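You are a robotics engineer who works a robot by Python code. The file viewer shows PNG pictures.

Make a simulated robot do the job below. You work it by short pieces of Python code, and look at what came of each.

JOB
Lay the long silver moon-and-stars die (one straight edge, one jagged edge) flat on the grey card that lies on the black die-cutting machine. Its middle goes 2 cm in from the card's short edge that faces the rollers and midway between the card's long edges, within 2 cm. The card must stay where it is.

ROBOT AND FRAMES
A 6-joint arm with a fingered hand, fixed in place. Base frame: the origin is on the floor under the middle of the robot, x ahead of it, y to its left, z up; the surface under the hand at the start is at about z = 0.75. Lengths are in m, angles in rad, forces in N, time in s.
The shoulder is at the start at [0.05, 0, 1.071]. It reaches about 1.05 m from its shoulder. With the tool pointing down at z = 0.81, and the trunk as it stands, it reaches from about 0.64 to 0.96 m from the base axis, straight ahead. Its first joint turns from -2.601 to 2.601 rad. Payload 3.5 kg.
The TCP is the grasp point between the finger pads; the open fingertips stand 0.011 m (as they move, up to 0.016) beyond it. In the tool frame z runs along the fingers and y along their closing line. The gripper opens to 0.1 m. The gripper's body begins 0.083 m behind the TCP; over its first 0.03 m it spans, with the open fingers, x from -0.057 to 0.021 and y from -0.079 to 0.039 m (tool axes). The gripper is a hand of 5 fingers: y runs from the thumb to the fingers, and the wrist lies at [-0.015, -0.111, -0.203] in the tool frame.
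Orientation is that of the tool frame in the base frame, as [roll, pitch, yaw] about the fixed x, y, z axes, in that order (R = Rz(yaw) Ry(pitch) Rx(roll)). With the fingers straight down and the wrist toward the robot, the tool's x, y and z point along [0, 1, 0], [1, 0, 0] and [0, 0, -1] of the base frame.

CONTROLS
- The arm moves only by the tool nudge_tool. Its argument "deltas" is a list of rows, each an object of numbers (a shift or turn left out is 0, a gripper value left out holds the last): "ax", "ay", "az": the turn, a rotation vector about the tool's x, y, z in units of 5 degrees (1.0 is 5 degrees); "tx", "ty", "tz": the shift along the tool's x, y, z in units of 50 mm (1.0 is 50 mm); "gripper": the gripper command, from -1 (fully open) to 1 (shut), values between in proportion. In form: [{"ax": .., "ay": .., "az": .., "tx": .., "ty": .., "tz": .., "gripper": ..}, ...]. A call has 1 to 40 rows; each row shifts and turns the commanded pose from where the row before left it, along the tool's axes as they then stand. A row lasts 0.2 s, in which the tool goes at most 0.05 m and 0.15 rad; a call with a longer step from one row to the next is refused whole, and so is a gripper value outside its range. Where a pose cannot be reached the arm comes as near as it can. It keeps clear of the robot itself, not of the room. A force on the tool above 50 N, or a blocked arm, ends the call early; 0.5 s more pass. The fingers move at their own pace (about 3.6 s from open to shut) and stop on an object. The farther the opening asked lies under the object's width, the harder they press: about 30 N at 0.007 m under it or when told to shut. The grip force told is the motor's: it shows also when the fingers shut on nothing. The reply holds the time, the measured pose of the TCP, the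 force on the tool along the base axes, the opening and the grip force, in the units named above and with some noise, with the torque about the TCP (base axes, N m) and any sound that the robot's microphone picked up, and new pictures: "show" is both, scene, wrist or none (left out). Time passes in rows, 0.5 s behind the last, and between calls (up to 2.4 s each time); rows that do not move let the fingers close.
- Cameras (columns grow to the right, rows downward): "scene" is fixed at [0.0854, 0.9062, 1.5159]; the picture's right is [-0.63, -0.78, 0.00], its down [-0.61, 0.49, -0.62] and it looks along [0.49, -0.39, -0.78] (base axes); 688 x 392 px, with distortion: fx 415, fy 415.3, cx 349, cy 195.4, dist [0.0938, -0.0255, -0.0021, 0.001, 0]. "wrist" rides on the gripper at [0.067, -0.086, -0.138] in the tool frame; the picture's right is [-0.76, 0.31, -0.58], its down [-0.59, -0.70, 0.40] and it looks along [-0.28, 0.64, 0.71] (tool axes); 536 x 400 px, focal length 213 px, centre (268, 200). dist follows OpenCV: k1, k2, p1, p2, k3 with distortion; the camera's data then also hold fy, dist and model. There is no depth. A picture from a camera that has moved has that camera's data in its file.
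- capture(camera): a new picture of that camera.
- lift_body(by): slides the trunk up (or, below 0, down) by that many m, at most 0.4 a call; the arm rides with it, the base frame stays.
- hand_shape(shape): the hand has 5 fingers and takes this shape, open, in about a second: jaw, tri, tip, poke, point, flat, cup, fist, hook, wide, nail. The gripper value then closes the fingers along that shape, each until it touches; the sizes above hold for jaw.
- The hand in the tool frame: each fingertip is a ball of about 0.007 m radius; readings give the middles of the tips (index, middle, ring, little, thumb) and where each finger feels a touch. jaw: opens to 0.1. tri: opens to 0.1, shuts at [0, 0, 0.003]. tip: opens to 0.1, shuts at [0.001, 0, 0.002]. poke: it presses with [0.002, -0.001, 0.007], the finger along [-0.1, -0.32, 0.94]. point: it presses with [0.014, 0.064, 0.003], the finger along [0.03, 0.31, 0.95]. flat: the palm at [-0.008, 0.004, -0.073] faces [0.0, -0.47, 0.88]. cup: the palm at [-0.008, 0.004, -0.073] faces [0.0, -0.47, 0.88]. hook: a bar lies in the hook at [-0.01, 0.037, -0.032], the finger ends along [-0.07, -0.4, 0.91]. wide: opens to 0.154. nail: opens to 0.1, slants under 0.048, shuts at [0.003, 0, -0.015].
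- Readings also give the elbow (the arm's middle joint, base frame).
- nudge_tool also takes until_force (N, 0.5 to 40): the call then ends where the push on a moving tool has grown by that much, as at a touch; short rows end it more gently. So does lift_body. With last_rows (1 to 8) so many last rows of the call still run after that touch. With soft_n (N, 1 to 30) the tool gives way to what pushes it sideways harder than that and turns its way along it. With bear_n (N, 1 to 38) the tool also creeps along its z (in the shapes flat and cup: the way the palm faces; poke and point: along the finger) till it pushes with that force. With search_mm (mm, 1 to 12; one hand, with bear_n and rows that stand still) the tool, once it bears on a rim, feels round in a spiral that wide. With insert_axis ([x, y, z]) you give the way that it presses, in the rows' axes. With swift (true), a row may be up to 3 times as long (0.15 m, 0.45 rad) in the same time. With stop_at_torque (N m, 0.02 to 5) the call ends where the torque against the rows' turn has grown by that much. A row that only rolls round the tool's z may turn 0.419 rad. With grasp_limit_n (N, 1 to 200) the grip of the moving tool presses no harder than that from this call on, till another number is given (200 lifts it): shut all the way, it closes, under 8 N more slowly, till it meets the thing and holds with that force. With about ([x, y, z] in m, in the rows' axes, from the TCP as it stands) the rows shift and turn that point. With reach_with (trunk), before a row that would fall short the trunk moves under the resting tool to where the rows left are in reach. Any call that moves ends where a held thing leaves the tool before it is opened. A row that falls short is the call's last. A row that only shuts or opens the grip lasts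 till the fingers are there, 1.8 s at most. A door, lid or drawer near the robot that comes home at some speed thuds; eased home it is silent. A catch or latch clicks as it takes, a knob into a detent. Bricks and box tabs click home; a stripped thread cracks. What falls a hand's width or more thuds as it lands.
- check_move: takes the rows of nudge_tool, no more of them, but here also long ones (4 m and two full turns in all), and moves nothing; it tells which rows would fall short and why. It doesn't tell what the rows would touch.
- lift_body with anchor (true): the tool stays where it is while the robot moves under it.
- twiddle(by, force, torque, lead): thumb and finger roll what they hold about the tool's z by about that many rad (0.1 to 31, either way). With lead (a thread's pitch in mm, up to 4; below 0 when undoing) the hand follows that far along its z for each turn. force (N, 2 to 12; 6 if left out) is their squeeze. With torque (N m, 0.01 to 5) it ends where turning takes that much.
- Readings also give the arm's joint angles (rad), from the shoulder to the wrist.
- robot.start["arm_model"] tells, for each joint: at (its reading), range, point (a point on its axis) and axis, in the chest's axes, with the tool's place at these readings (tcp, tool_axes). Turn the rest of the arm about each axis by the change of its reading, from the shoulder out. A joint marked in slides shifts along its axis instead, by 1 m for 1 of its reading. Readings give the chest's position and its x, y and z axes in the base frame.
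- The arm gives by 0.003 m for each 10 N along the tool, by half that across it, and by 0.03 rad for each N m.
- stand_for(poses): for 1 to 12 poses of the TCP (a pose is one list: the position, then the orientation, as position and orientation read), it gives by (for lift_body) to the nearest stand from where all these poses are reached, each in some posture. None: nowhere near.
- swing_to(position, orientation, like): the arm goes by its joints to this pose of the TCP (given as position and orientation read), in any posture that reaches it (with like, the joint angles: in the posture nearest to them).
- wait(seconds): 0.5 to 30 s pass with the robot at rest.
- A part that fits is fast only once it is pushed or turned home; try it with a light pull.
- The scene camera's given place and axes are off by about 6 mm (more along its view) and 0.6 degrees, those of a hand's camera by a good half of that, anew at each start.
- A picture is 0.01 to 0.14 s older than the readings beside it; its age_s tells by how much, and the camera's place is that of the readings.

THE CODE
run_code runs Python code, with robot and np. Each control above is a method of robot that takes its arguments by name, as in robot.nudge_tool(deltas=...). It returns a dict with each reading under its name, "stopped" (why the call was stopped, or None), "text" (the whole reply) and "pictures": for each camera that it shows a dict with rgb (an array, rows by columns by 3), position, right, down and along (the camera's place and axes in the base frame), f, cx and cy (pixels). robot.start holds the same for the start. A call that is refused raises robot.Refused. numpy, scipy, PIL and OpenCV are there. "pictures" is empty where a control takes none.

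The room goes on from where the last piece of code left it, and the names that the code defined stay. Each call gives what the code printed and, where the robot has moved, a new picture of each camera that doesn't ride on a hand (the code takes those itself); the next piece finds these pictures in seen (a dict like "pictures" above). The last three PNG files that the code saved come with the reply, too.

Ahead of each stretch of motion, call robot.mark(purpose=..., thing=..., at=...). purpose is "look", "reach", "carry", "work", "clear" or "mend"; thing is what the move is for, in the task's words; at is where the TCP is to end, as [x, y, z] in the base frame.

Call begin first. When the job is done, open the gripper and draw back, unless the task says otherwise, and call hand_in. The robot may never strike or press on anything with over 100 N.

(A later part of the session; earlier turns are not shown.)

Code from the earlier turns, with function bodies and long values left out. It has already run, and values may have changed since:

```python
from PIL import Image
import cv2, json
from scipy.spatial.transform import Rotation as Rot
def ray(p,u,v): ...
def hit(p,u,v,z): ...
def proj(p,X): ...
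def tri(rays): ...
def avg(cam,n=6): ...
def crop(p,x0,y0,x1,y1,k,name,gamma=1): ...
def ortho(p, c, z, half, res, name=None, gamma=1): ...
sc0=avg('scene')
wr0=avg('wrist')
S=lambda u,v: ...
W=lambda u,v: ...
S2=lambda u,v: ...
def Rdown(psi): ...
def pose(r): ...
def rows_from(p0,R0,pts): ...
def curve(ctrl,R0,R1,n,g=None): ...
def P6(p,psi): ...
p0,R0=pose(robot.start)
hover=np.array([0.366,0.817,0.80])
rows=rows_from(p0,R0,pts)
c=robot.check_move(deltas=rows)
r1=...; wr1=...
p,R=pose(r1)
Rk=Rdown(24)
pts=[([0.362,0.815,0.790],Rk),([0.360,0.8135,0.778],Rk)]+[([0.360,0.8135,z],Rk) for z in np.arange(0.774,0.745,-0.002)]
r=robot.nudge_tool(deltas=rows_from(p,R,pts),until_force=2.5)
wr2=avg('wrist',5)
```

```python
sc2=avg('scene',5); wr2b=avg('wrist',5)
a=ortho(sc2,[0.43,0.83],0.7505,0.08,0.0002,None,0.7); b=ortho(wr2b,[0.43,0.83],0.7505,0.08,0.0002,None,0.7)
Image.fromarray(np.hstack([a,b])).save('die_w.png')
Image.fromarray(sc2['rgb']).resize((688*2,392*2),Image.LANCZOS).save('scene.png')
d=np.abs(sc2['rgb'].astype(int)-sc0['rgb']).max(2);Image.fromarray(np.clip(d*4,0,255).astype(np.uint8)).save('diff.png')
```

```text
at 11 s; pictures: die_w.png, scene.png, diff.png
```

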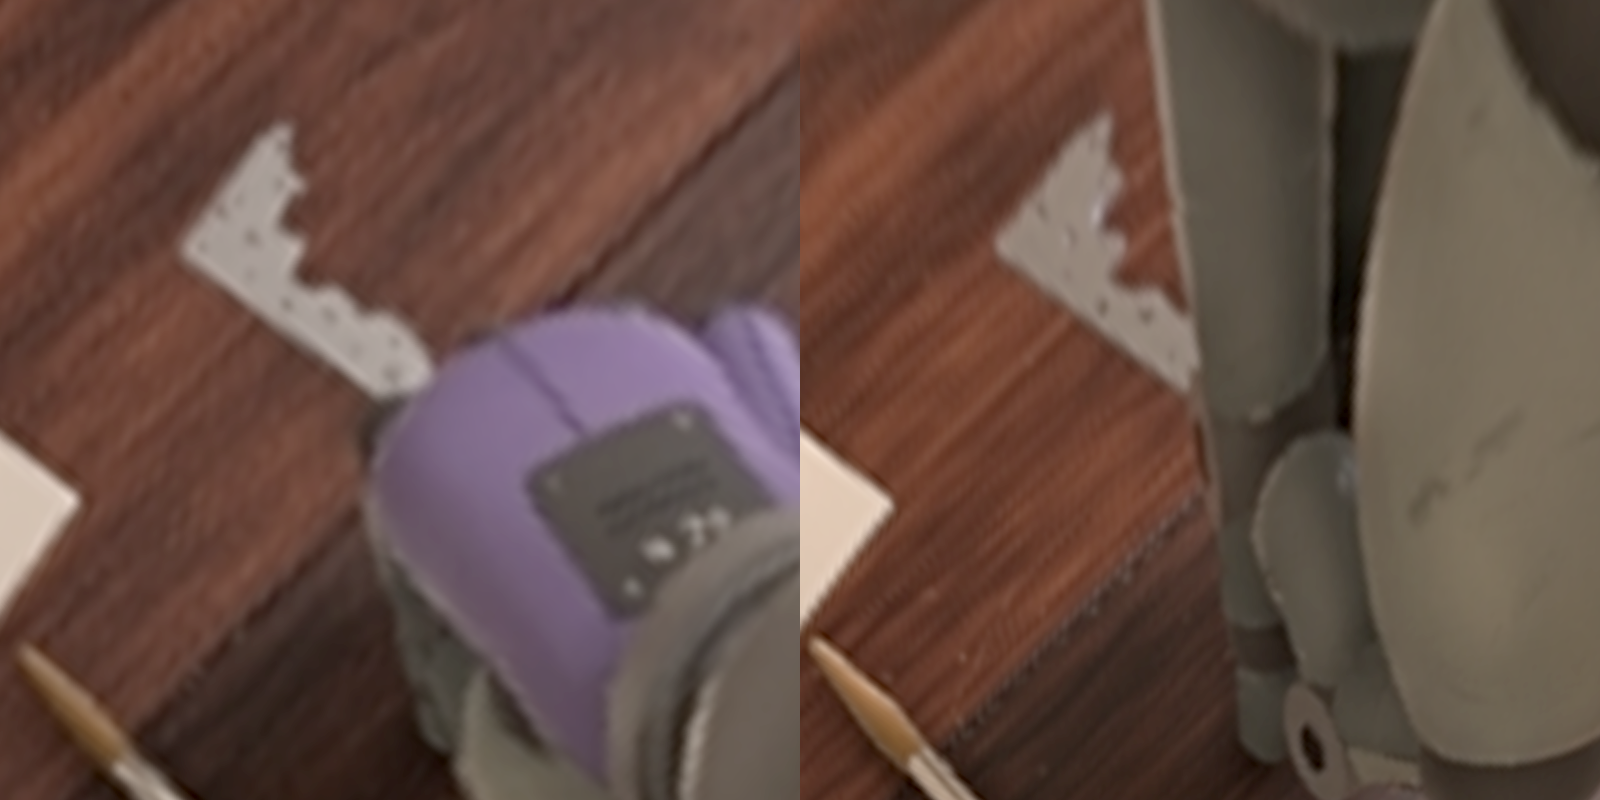

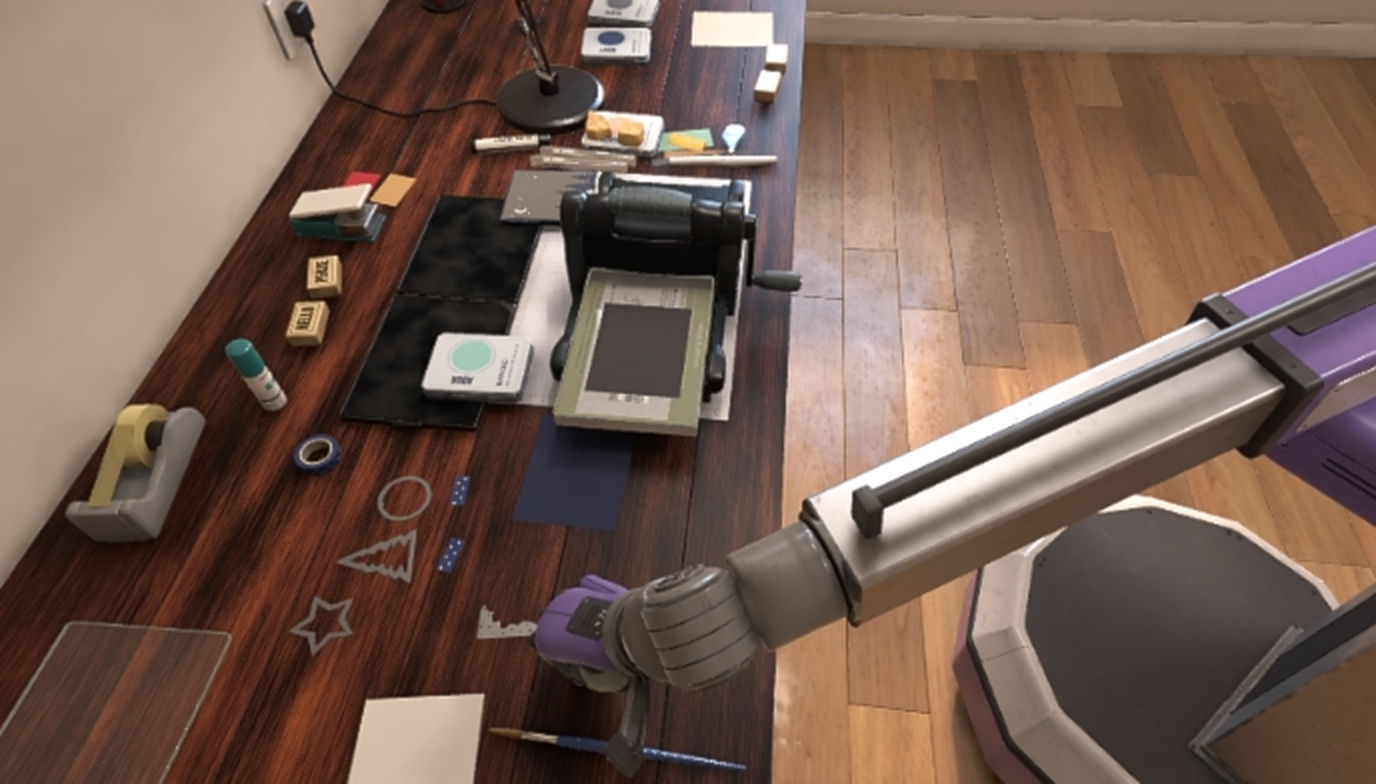

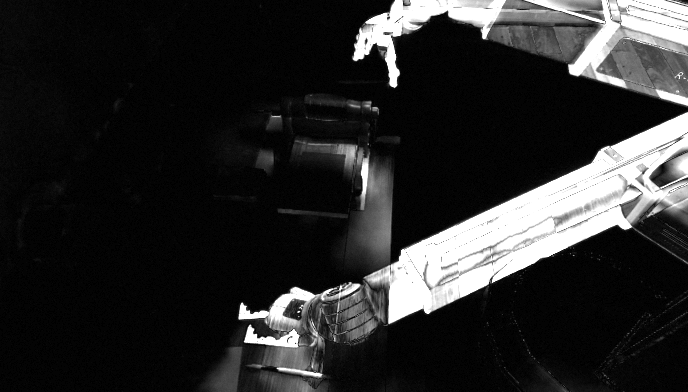

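```python
Cm=lambda w:np.stack([w['right'],w['down'],w['along']],1)
Rtc=R0.T@Cm(wr0); ptc=R0.T@(wr0['position']-p0)
def now():
    w=robot.capture(camera='wrist')['pictures']['wrist']
    R=Rot.from_matrix(Cm(w)@Rtc.T).as_matrix(); return w['position']-R@ptc,R
p,R=now();print(p,ptc)
tgt=np.array([0.4135,0.790,0.776])
rows=rows_from(p,R,curve([p,p+[0,0,0.025],tgt+[-0.01,0.004,0.01],tgt],R,Rdown(24),7))
c=robot.check_move(deltas=rows+[dict(tz=0.45)]);print(c['text'])
if 'every row' in c['text']:
    robot.mark(purpose='mend',thing='moon-and-stars die',at=[0.4135,0.790,0.759])
    r=robot.nudge_tool(deltas=rows);print(r['text'])
    wr3=avg('wrist',5); r3=r
    crop(wr3,180,130,340,290,6,'wrist.png',0.7)
    ortho(wr3,[0.43,0.83],0.751,0.08,0.0002,'die_w.png',0.7);print(now())
```

```text
[0.35898391 0.81229709 0.75903673] [ 0.06724276 -0.08566726 -0.13757137]
every row is in reach
fingertips at the last pose, as now bent (base frame): [[0.415, 0.794, 0.752], [0.408, 0.778, 0.784], [0.41, 0.762, 0.793], [0.414, 0.753, 0.801], [0.409, 0.795, 0.791]]
t: 13.0
position: [0.4136, 0.7911, 0.7729]
orientation: [-3.139, -0.004, 1.996]
ft_force: [0.7, -0.5, -0.6]
wrist_torque: [0.04, -0.02, -0.01]
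gripper_width: 0.0
finger_force: 0.1
shape: poke
fingertips: [[0.0025, 0.0022, -0.0003], [-0.0087, -0.0115, -0.0315], [-0.0246, -0.0157, -0.0412], [-0.0337, -0.016, -0.0494], [0.0074, -0.0028, -0.0391]]
joint angles: [-1.216, 1.454, 0.0, 0.302, -0.517, -1.028, 0.97]
elbow: [0.2832, 0.6347, 0.9907]
joints allow a turn about the tool's z of: [0.349, -1.396]
trunk travel left (down, up): [-0.566, 0.144]
chest position: [-0.0001, 0.002, 1.0702]
chest axes: [[1.0, 0.0, -0.0001], [0.0, 1.0, -0.0024], [0.0001, 0.0024, 1.0]]
(array([0.41354533, 0.79056176, 0.77411179]), array([[-0.41199596,  0.91117466, -0.00447948],
       [ 0.91117928,  0.4120065 ,  0.00171913],
       [ 0.003412  , -0.00337334, -0.99998849]]))
at 13 s; pictures: scene, wrist.png, die_w.png
```

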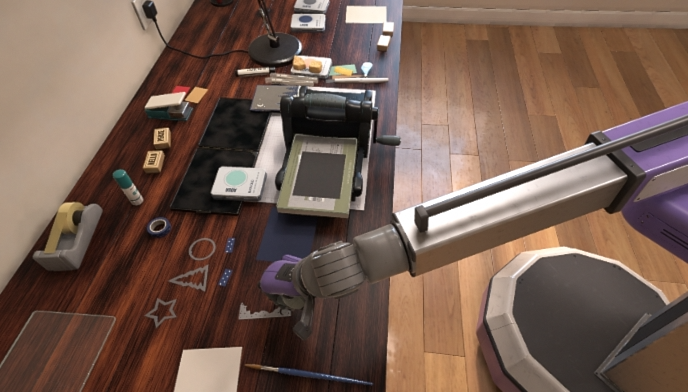

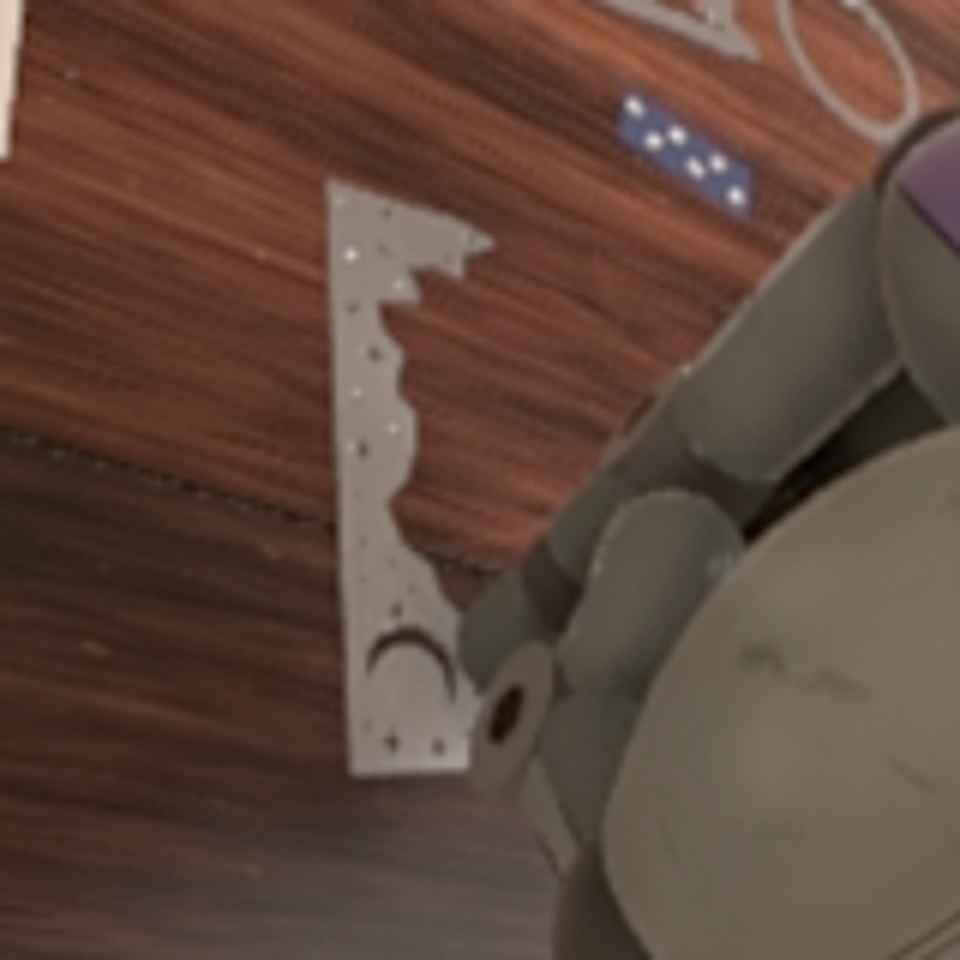

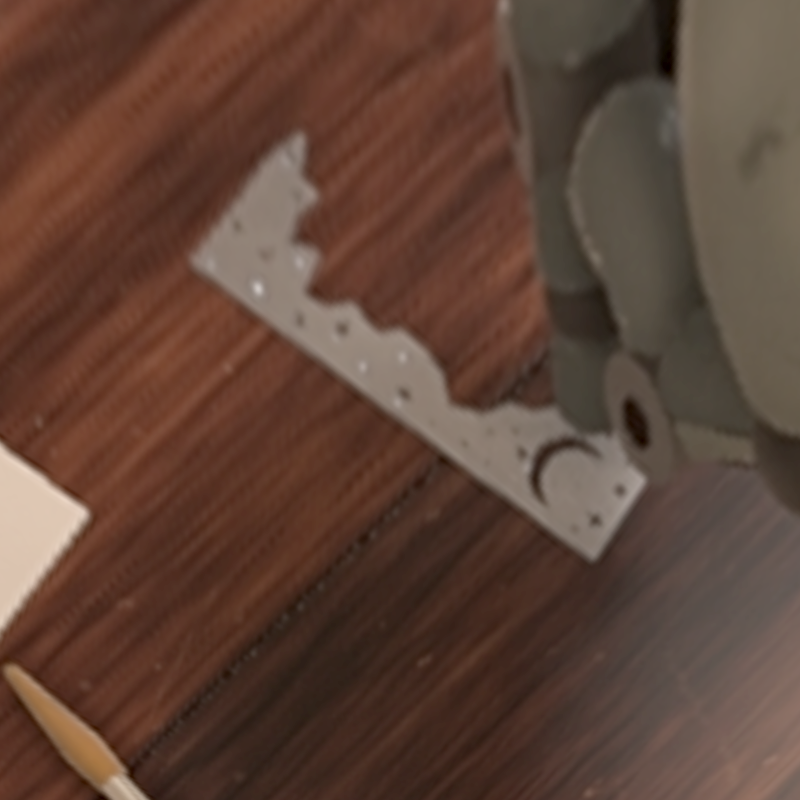

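```python
robot.mark(purpose='reach',thing='moon-and-stars die',at=[0.4135,0.790,0.759])
r=robot.nudge_tool(deltas=[dict(tz=0.08)]*2+[dict(tz=0.025)]*10,until_force=2.0);print(r['text'])
wr4=avg('wrist',5); r4=r
crop(wr4,180,130,340,290,6,'wrist.png',0.7)
ortho(wr4,[0.43,0.83],0.751,0.08,0.0002,'die_w.png',0.7);print(now())
```

```text
t: 15.7
position: [0.4142, 0.7895, 0.7597]
orientation: [-3.139, -0.004, 1.996]
ft_force: [-0.9, 0.6, 1.3]
wrist_torque: [0.02, 0.01, -0.04]
gripper_width: 0.0
finger_force: 0.0
shape: poke
fingertips: [[0.0025, 0.0022, -0.0003], [-0.0087, -0.0115, -0.0315], [-0.0246, -0.0157, -0.0412], [-0.0337, -0.016, -0.0494], [0.0074, -0.0028, -0.0391]]
touch: [[0.0049, 0.0047, 0.0083], -, -, -, -]
joint angles: [-1.216, 1.435, 0.0, 0.304, -0.522, -1.012, 0.981]
elbow: [0.282, 0.6333, 0.9779]
joints allow a turn about the tool's z of: [0.349, -1.396]
trunk travel left (down, up): [-0.566, 0.144]
chest position: [-0.0001, 0.0019, 1.0701]
chest axes: [[1.0, 0.0, -0.0001], [0.0, 1.0, -0.0024], [0.0001, 0.0024, 1.0]]
stopped in row 11: the force on the tool changed by as much as was asked; the commanded pose now lies on the row's line, as far along as the tool got
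(array([0.41402013, 0.78968366, 0.7590854 ]), array([[-0.41254203,  0.9109325 , -0.00332496],
       [ 0.91092672,  0.41255253,  0.00359557],
       [ 0.00464704, -0.00154547, -0.99998801]]))
at 16 s; pictures: scene, wrist.png, die_w.png
```

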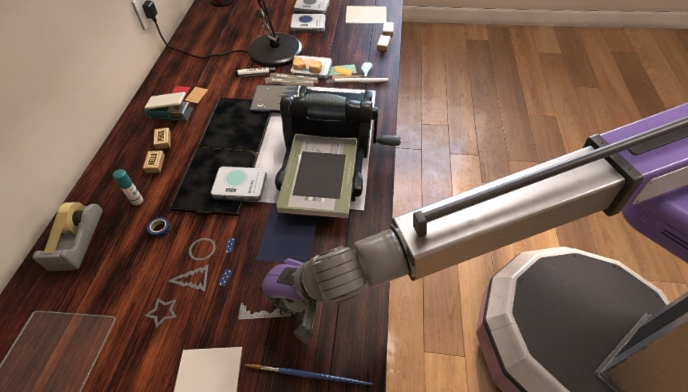

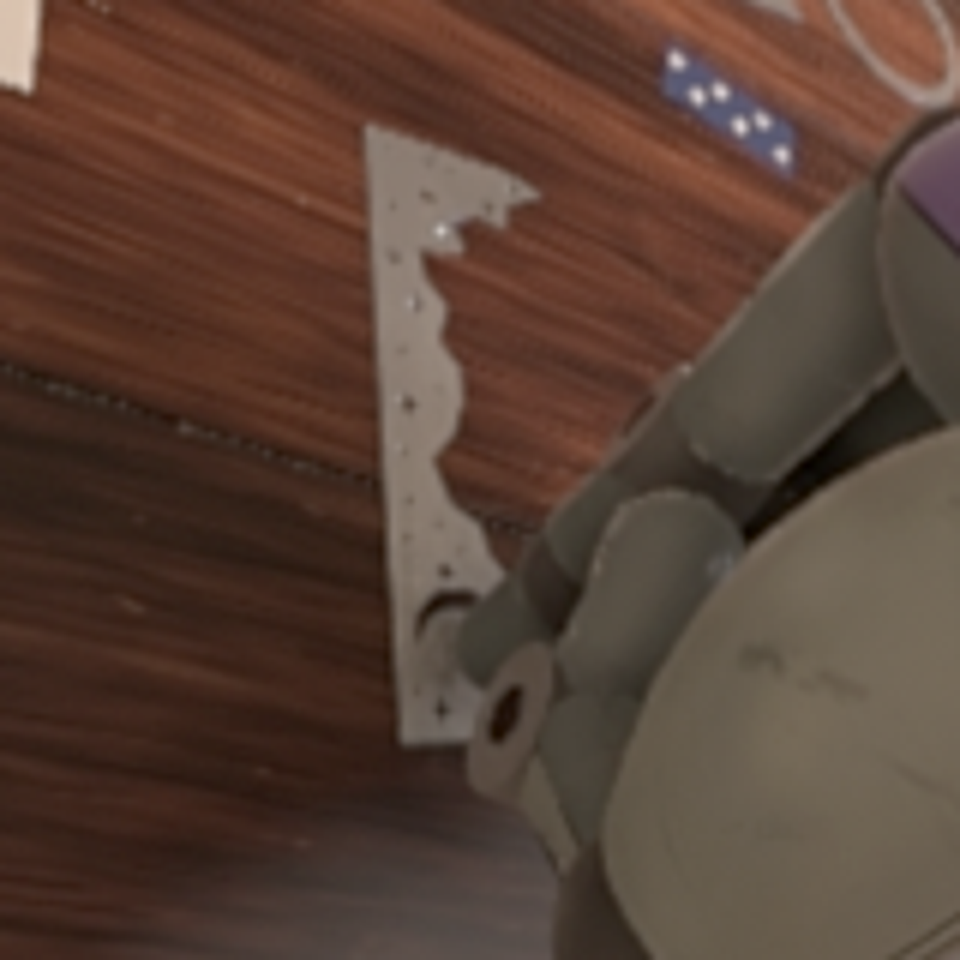

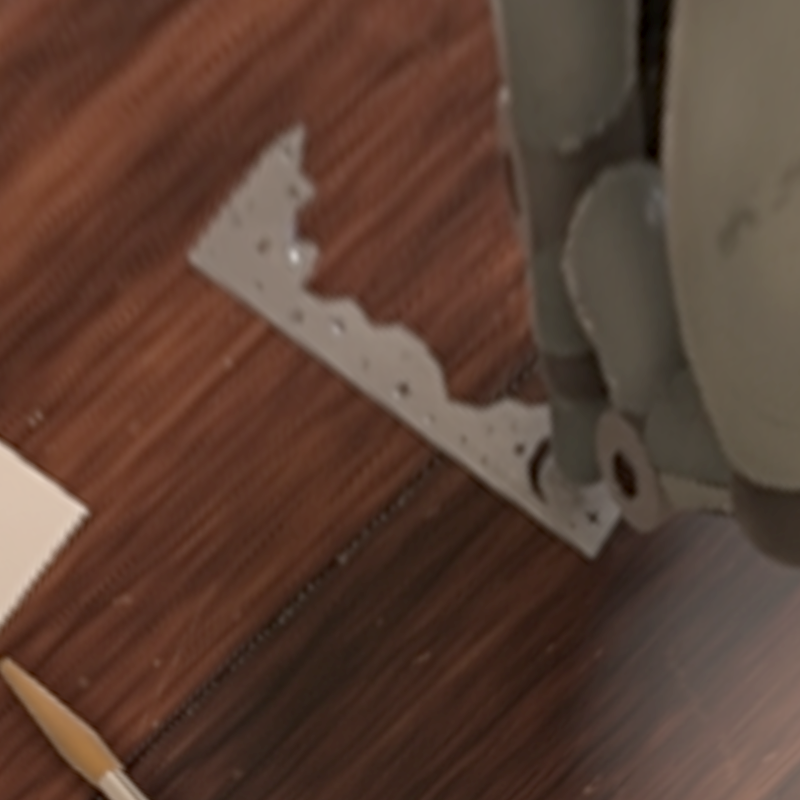

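```python
p,R=now()
R1=Rot.from_euler('z',26,degrees=True).as_matrix()@R
tgt=np.array([0.375,0.699,p[2]])
rows=rows_from(p,R,curve([p,tgt],R,R1,18))
c=robot.check_move(deltas=rows);print(c['text'])
if 'every row' in c['text']:
    robot.mark(purpose='work',thing='moon-and-stars die',at=tgt.tolist())
    r=robot.nudge_tool(deltas=rows,bear_n=3);print(r['text'])
    wr5=avg('wrist',5); r5=r
    crop(wr5,180,130,340,290,6,'wrist.png',0.7)
    ortho(wr5,[0.39,0.75],0.751,0.08,0.0002,'die_w.png',0.7);print(now())
```

```text
every row is in reach
fingertips at the last pose, as now bent (base frame): [[0.374, 0.703, 0.758], [0.375, 0.685, 0.79], [0.383, 0.672, 0.799], [0.391, 0.666, 0.807], [0.368, 0.702, 0.798]]
t: 19.6
position: [0.3748, 0.6984, 0.7577]
orientation: [3.14, -0.007, 2.442]
ft_force: [0.3, 0.6, 0.0]
wrist_torque: [0.0, 0.02, -0.01]
gripper_width: 0.0
finger_force: 0.1
shape: poke
fingertips: [[0.0025, 0.0022, -0.0003], [-0.0087, -0.0115, -0.0315], [-0.0246, -0.0157, -0.0412], [-0.0337, -0.016, -0.0494], [0.0074, -0.0028, -0.0391]]
touch: [[0.0048, 0.0045, 0.0074], -, -, -, -]
joint angles: [-1.155, 1.407, 0.0, 0.187, -0.229, -0.789, 0.394]
elbow: [0.2769, 0.5096, 0.9838]
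joints allow a turn about the tool's z of: [1.745, -1.92]
trunk travel left (down, up): [-0.566, 0.144]
chest position: [-0.0001, 0.0017, 1.0701]
chest axes: [[1.0, 0.0, 0.0], [0.0, 1.0, -0.0021], [0.0, 0.0021, 1.0]]
(array([0.37473082, 0.69754306, 0.7586088 ]), array([[-0.76776798,  0.64072186, -0.00279782],
       [ 0.64068917,  0.76776222,  0.0076519 ],
       [ 0.0070508 ,  0.00408235, -0.99996681]]))
at 20 s; pictures: scene, wrist.png, die_w.png
```

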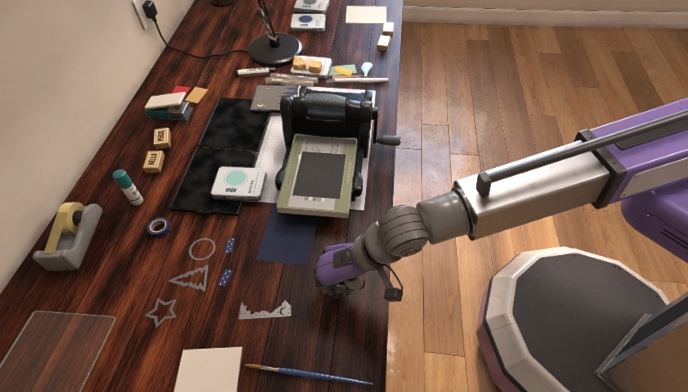

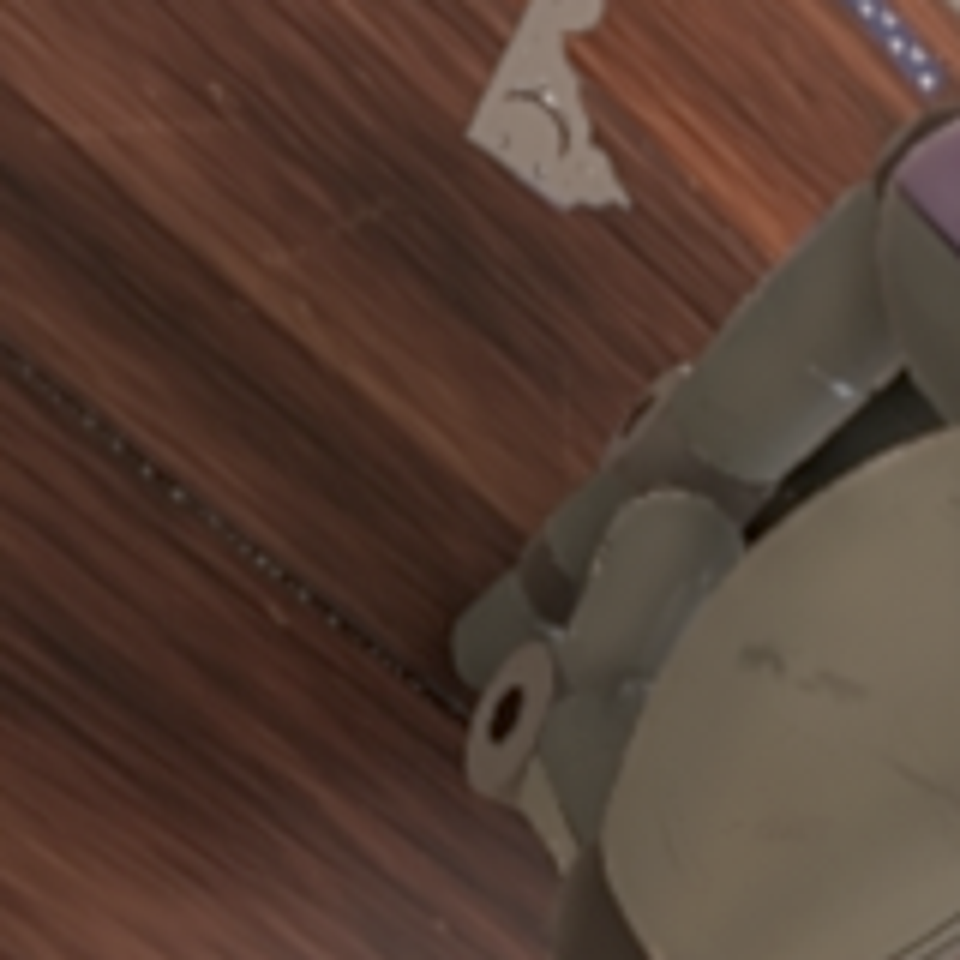

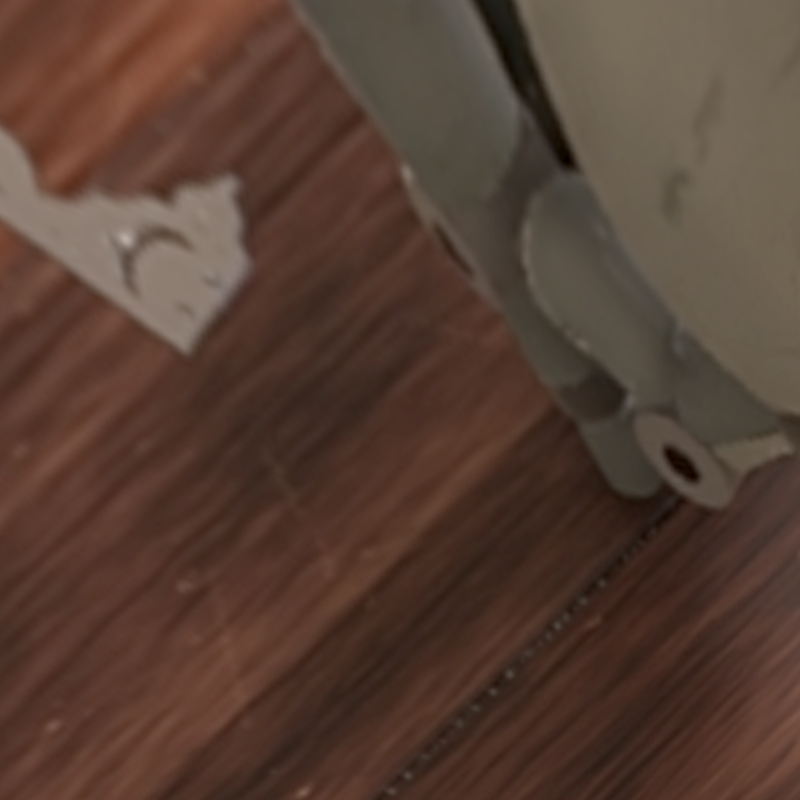

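```python
p,R=now()
Rk=Rdown(15)
ct=np.array([0.4165,0.7965,0.751])
tgt=ct-Rk@np.array([0.014,0.062,0.003])+[0,0,0.024]
rows=rows_from(p,R,curve([p,p+[0,0,0.03],tgt+[0,-0.02,0.006],tgt],R,Rk,9))
c=robot.check_move(deltas=rows+[dict(tz=0.5)]);print(tgt,c['text'])
if 'every row' in c['text']:
    robot.mark(purpose='mend',thing='moon-and-stars die',at=(tgt-[0,0,0.024]).tolist())
    r=robot.nudge_tool(deltas=rows)
    print(r['position'],r['stopped'])
    r=robot.hand_shape(shape='point');print(r['text'])
    wr6=avg('wrist',5); r6=r
    crop(wr6,180,100,340,290,5,'wrist.png',0.7)
    ortho(wr6,[0.43,0.83],0.751,0.08,0.0002,'die_w.png',0.7);print(now())
```

```text
[0.36023607 0.76693026 0.778     ] every row is in reach
fingertips at the last pose, as now bent (base frame): [[0.361, 0.772, 0.752], [0.352, 0.757, 0.784], [0.351, 0.741, 0.793], [0.354, 0.732, 0.801], [0.356, 0.775, 0.791]]
[0.36, 0.7683, 0.7762] None
t: 23.3
position: [0.3585, 0.7684, 0.7761]
orientation: [-3.138, 0.002, 1.837]
ft_force: [-0.5, -0.8, -0.6]
wrist_torque: [0.0, 0.0, -0.01]
gripper_width: 0.0
finger_force: 0.1
shape: point
fingertips: [[0.0146, 0.0637, -0.0035], [-0.0103, -0.0184, -0.0422], [-0.0242, -0.0202, -0.0473], [-0.0363, -0.0168, -0.0456], [0.0181, 0.0324, -0.0247]]
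joint angles: [-1.292, 1.452, 0.0, 0.276, -0.595, -1.154, 1.189]
elbow: [0.2322, 0.6261, 0.9969]
trunk travel left (down, up): [-0.566, 0.144]
chest position: [-0.0003, 0.002, 1.0702]
chest axes: [[1.0, 0.0, 0.0001], [0.0, 1.0, -0.0024], [-0.0001, 0.0024, 1.0]]
(array([0.35859645, 0.76632912, 0.77791963]), array([[-2.65434069e-01,  9.64128366e-01,  1.11722217e-03],
       [ 9.64119147e-01,  2.65436416e-01, -4.21643897e-03],
       [-4.36173986e-03, -4.20512628e-05, -9.99990487e-01]]))
at 23 s; pictures: scene, wrist.png, die_w.png
```

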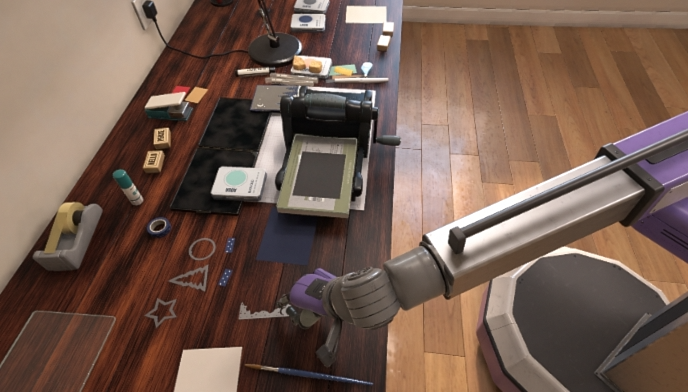

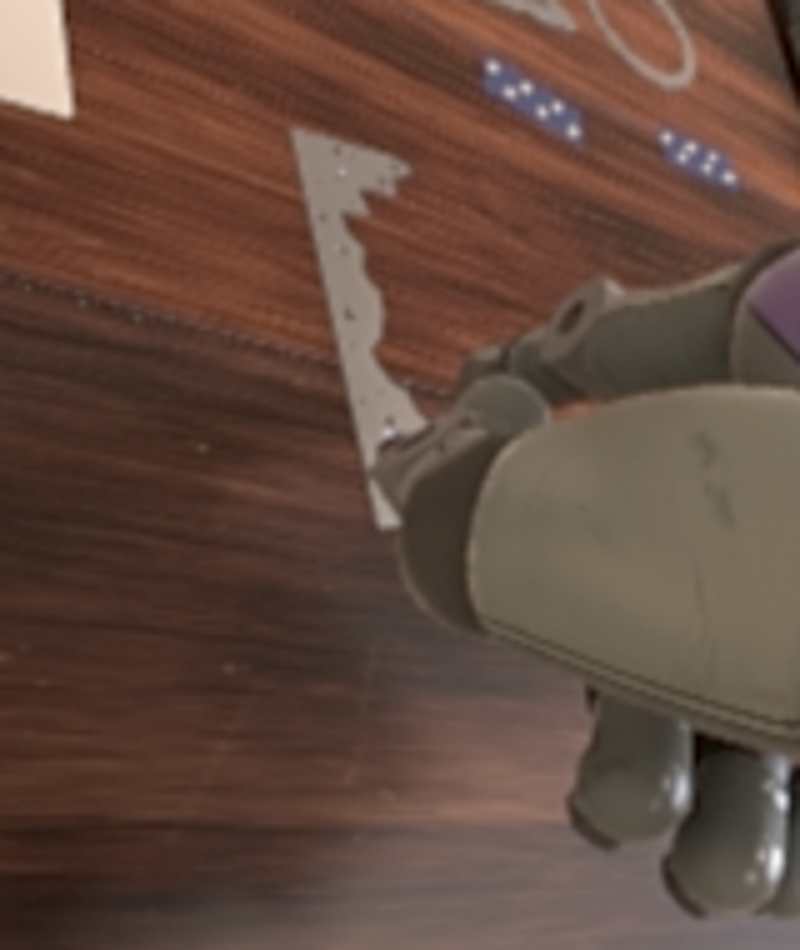

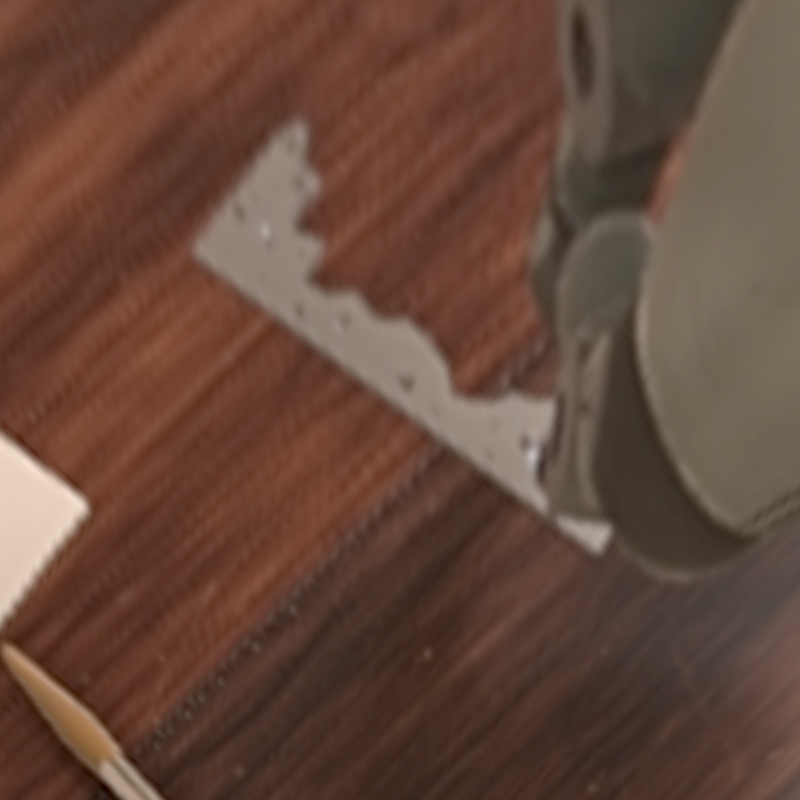

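```python
p,R=now()
q=p+[0.001,-0.0015,0]
pts=[(q-[0,0,dz],R) for dz in [0.005,0.010,0.015,0.018]+list(np.arange(0.0195,0.032,0.0015))]
robot.mark(purpose='reach',thing='moon-and-stars die',at=[float(q[0]),float(q[1]),0.7545])
r=robot.nudge_tool(deltas=rows_from(p,R,pts),until_force=2.5);print(r['text'])
wr7=avg('wrist',5); r7=r
crop(wr7,180,100,340,290,5,'wrist.png',0.7)
ortho(wr7,[0.43,0.83],0.751,0.08,0.0002,'die_w.png',0.7);print(now())
```

```text
t: 26.1
position: [0.361, 0.7666, 0.7524]
orientation: [3.141, 0.001, 1.84]
ft_force: [0.1, 0.7, 1.9]
wrist_torque: [0.07, -0.11, 0.01]
gripper_width: 0.0931
finger_force: 0.0
shape: point
fingertips: [[0.0129, 0.0629, -0.0037], [-0.0099, -0.0189, -0.046], [-0.0222, -0.0213, -0.0511], [-0.0339, -0.0194, -0.0543], [0.0176, 0.0297, -0.025]]
touch: [[0.0127, 0.0631, 0.0025], -, -, -, -]
joint angles: [-1.29, 1.421, 0.0, 0.279, -0.606, -1.124, 1.208]
elbow: [0.23, 0.6233, 0.9725]
joints allow a turn about the tool's z of: [0.524, -2.094]
trunk travel left (down, up): [-0.566, 0.144]
chest position: [-0.0003, 0.0019, 1.0701]
chest axes: [[1.0, 0.0, 0.0001], [0.0, 1.0, -0.0023], [-0.0001, 0.0023, 1.0]]
stopped in row 12: the force on the tool changed by as much as was asked; the commanded pose now lies on the row's line, as far along as the tool got
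(array([0.36050727, 0.7656056 , 0.75271522]), array([[-0.26485702,  0.96428539,  0.00210706],
       [ 0.96428504,  0.26486079, -0.00176714],
       [-0.00226211,  0.00156376, -0.99999622]]))
at 26 s; pictures: scene, wrist.png, die_w.png
```

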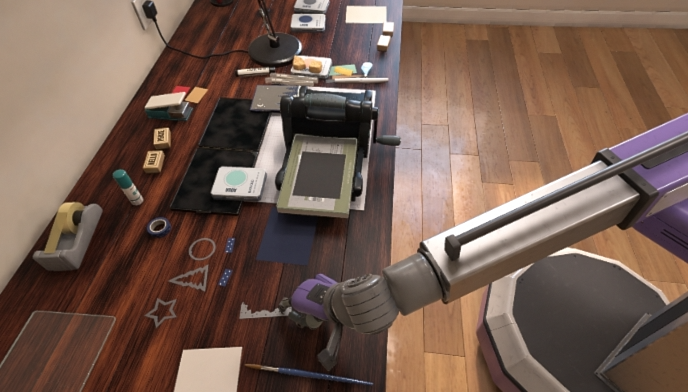

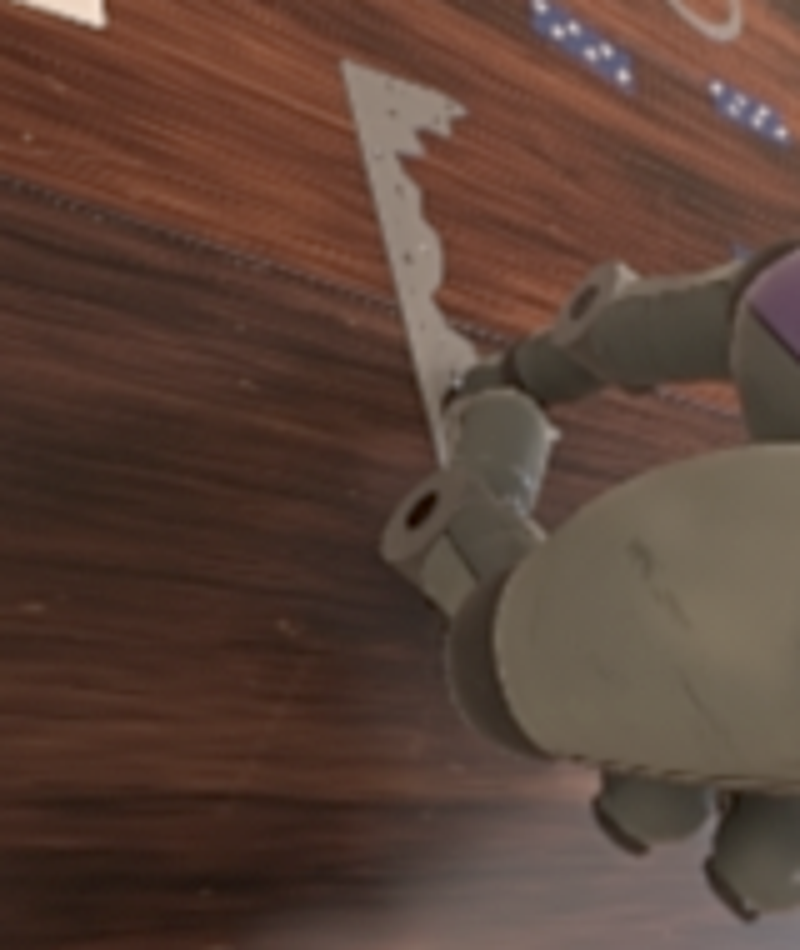

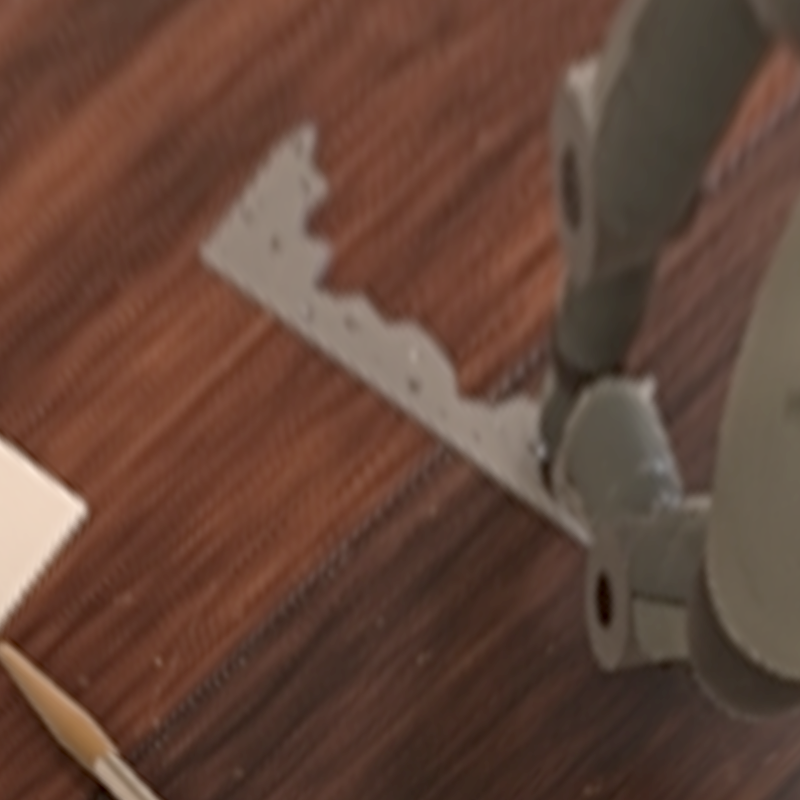

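```python
p,R=now()
tip=np.array([0.0127,0.0631,0.0025]); c0=p+R@tip
c1=np.array([0.376,0.705,c0[2]])
def dragpose(s):
    Rs=Rot.from_euler('z',26*s,degrees=True).as_matrix()@R
    return (c0+(c1-c0)*s-Rs@tip,Rs)
A=[dragpose(s) for s in [0,0.015,0.045,0.085,0.125]]
B=[dragpose(0.125+0.875*(0.5-0.5*np.cos(np.pi*i/16))) for i in range(1,17)]
c=robot.check_move(deltas=rows_from(p,R,A+B));print(c['text'])
def horn_shift(w):
    t=wr7['rgb'][107:150,243:278,2].astype(np.float32)
    m=cv2.matchTemplate(w['rgb'][77:180,213:308,2].astype(np.float32),t,cv2.TM_CCOEFF_NORMED)
    _,mx,_,l=cv2.minMaxLoc(m);return np.array(l)-30,mx
if 'every row' in c['text']:
    robot.mark(purpose='work',thing='moon-and-stars die',at=B[-1][0].tolist())
    r=robot.nudge_tool(deltas=rows_from(p,R,A),bear_n=3,show='wrist');print(r['text'])
    sh,mx=horn_shift(r['pictures']['wrist']);print(sh,mx)
    if np.linalg.norm(sh)<5:
        r=robot.nudge_tool(deltas=rows_from(*A[-1],B),bear_n=3);print(r['text'])
    wr8=avg('wrist',5); r8=r
    crop(wr8,180,80,340,270,5,'wrist.png',0.7)
    ortho(wr8,[0.40,0.78],0.751,0.1,0.00025,'die_w.png',0.7);print(now())
```

```text
every row is in reach
fingertips at the last pose, as now bent (base frame): [[0.375, 0.706, 0.755], [0.33, 0.635, 0.797], [0.336, 0.623, 0.803], [0.345, 0.617, 0.806], [0.348, 0.688, 0.777]]
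t: 27.9
position: [0.3582, 0.7518, 0.7526]
orientation: [3.138, 0.005, 1.893]
ft_force: [-0.3, 0.9, 3.6]
wrist_torque: [0.12, -0.21, 0.1]
gripper_width: 0.0
finger_force: 0.0
shape: point
fingertips: [[0.0142, 0.0631, -0.0046], [-0.0099, -0.0189, -0.046], [-0.0222, -0.0213, -0.0511], [-0.0339, -0.0194, -0.0543], [0.0176, 0.0297, -0.025]]
touch: [[0.0141, 0.0629, 0.0014], -, -, -, -]
joint angles: [-1.285, 1.415, 0.0, 0.26, -0.597, -1.087, 1.155]
elbow: [0.2309, 0.6074, 0.9713]
joints allow a turn about the tool's z of: [0.698, -2.094]
trunk travel left (down, up): [-0.566, 0.144]
chest position: [-0.0004, 0.0017, 1.0702]
chest axes: [[1.0, 0.0, 0.0002], [0.0, 1.0, -0.0022], [-0.0002, 0.0022, 1.0]]
[ 1 -2] 0.9667086005210876
t: 31.4
position: [0.3391, 0.6571, 0.75]
orientation: [3.122, -0.007, 2.287]
ft_force: [2.4, 2.9, 11.1]
wrist_torque: [0.54, -0.39, 0.02]
gripper_width: 0.0928
finger_force: 0.0
shape: point
fingertips: [[0.0134, 0.0612, -0.0028], [-0.0099, -0.0189, -0.046], [-0.0222, -0.0213, -0.0511], [-0.0339, -0.0194, -0.0543], [0.0176, 0.0297, -0.025]]
touch: [[0.013, 0.0624, 0.0007], -, -, -, -]
joint angles: [-1.211, 1.377, 0.0, 0.14, -0.407, -0.813, 0.695]
elbow: [0.2299, 0.4769, 0.9714]
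joints allow a turn about the tool's z of: [2.094, -2.793]
trunk travel left (down, up): [-0.566, 0.144]
chest position: [-0.0006, 0.0011, 1.0721]
chest axes: [[1.0, 0.0, 0.0003], [0.0, 1.0, -0.0015], [-0.0003, 0.0015, 1.0]]
(array([0.33913665, 0.65684696, 0.75217476]), array([[-0.65689483,  0.75388306,  0.0122274 ],
       [ 0.75397184,  0.65671432,  0.01589858],
       [ 0.00395576,  0.01966281, -0.99979884]]))
at 31 s; pictures: scene, wrist.png, die_w.png
```

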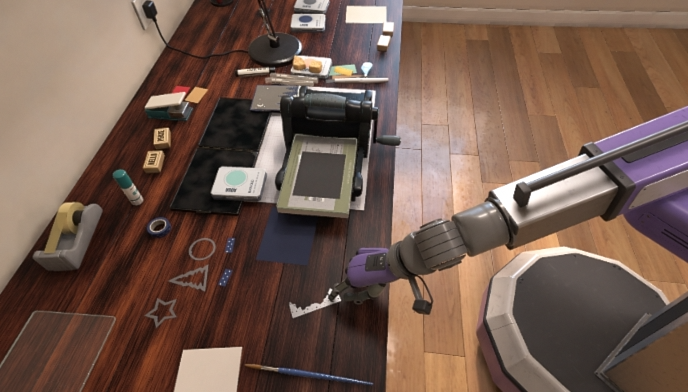

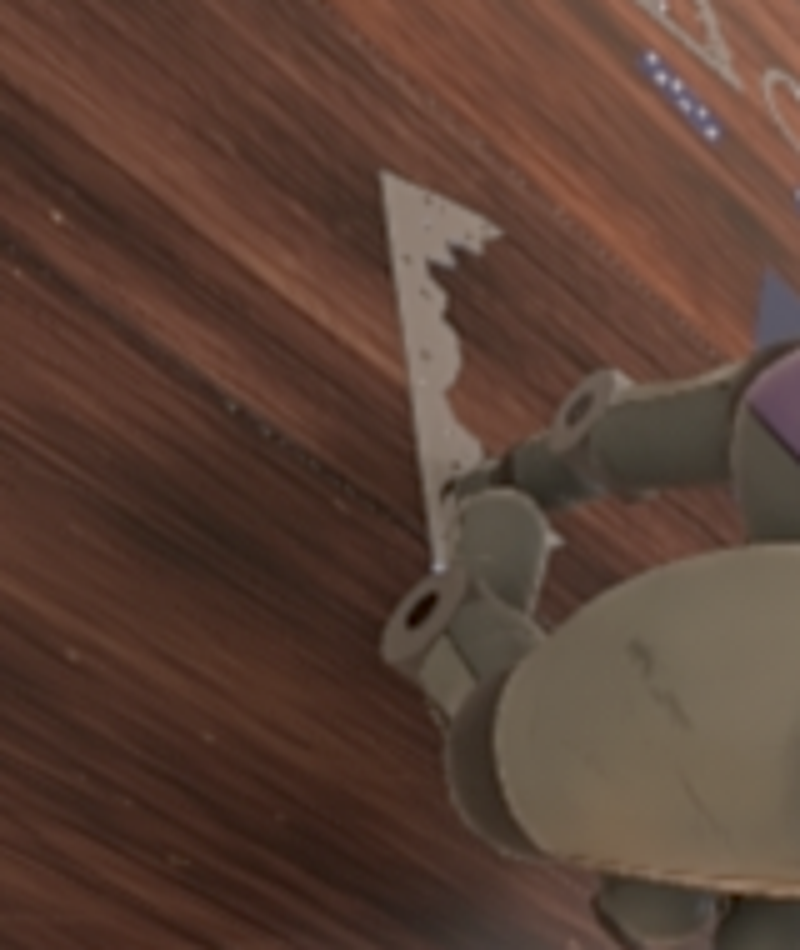

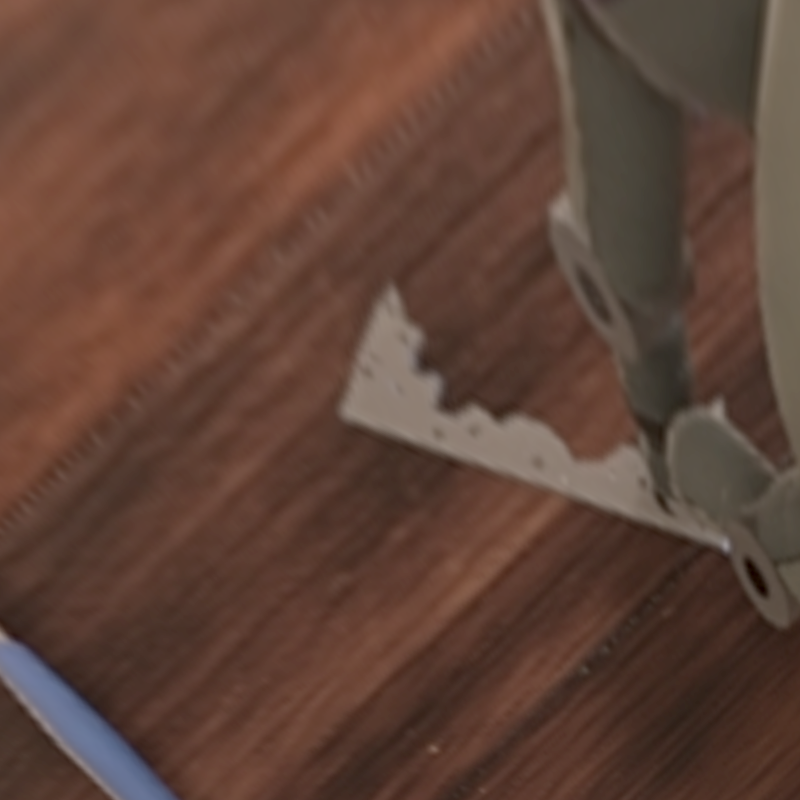

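```python
def dieview(w,A,ang,z=0.751,res=0.0002):
    u=np.array([np.cos(np.radians(ang)),np.sin(np.radians(ang)),0]);n=np.array([u[1],-u[0],0])
    ii,jj=np.mgrid[0:300,0:650]
    X=np.array([A[0],A[1],z])+(0.115-jj*res)[...,None]*u+(0.048-ii*res)[...,None]*n
    uv=proj(w,X.reshape(-1,3)).reshape(300,650,2).astype(np.float32)
    return cv2.remap(w['rgb'],uv[...,0],uv[...,1],cv2.INTER_CUBIC)
v1=dieview(wr1,[0.3416,0.8147],44.8); v2=dieview(wr8,[0.363,0.698],71.2)
m=(v1[...,2]>58).astype(np.uint8)
n_,lab,st,cen=cv2.connectedComponentsWithStats(m);k=lab[220,325];m=(lab==k)
ii,jj=np.nonzero(m);print('centroid',0.115-jj.mean()*.0002,0.048-ii.mean()*.0002,'ext',0.115-jj.max()*.0002,0.115-jj.min()*.0002,0.048-ii.max()*.0002,0.048-ii.min()*.0002)
for s in range(30,72,3):
    j=int((0.115-s/1000)/.0002);col=np.nonzero(m[:,j])[0];print(s,round(48-col.max()*.2,1),round(48-col.min()*.2,1))
Image.fromarray((255*(np.vstack([v1,np.dstack([m*255]*3),v2])/255.)**.7).astype(np.uint8)).save('dv.png')
p,R=now()
for psi in (-19,-15):
    print(psi,robot.check_move(deltas=rows_from(p,R,[([0.386,0.744,0.78],Rdown(psi)),([0.386,0.744,0.74],Rdown(psi))]))['text'])
```

```text
centroid 0.05030110451563939 0.020699578522252942 ext -0.014799999999999994 0.115 -0.011800000000000005 0.048
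30 -11.8 48.0
33 -11.8 48.0
36 -11.8 48.0
39 -11.8 48.0
42 -11.8 48.0
45 -11.8 48.0
48 -11.8 48.0
51 -11.8 48.0
54 -11.8 48.0
57 -11.8 48.0
60 -11.8 48.0
63 -11.8 48.0
66 -11.8 48.0
69 -11.8 48.0
-19 every row is in reach
fingertips at the last pose, as now bent (base frame): [[0.448, 0.735, 0.733], [0.365, 0.74, 0.776], [0.358, 0.729, 0.783], [0.358, 0.718, 0.786], [0.42, 0.75, 0.755]]
-15 every row is in reach
fingertips at the last pose, as now bent (base frame): [[0.448, 0.74, 0.733], [0.366, 0.739, 0.776], [0.359, 0.727, 0.783], [0.36, 0.716, 0.786], [0.42, 0.753, 0.755]]
at 31 s; pictures: scene, dv.png
```

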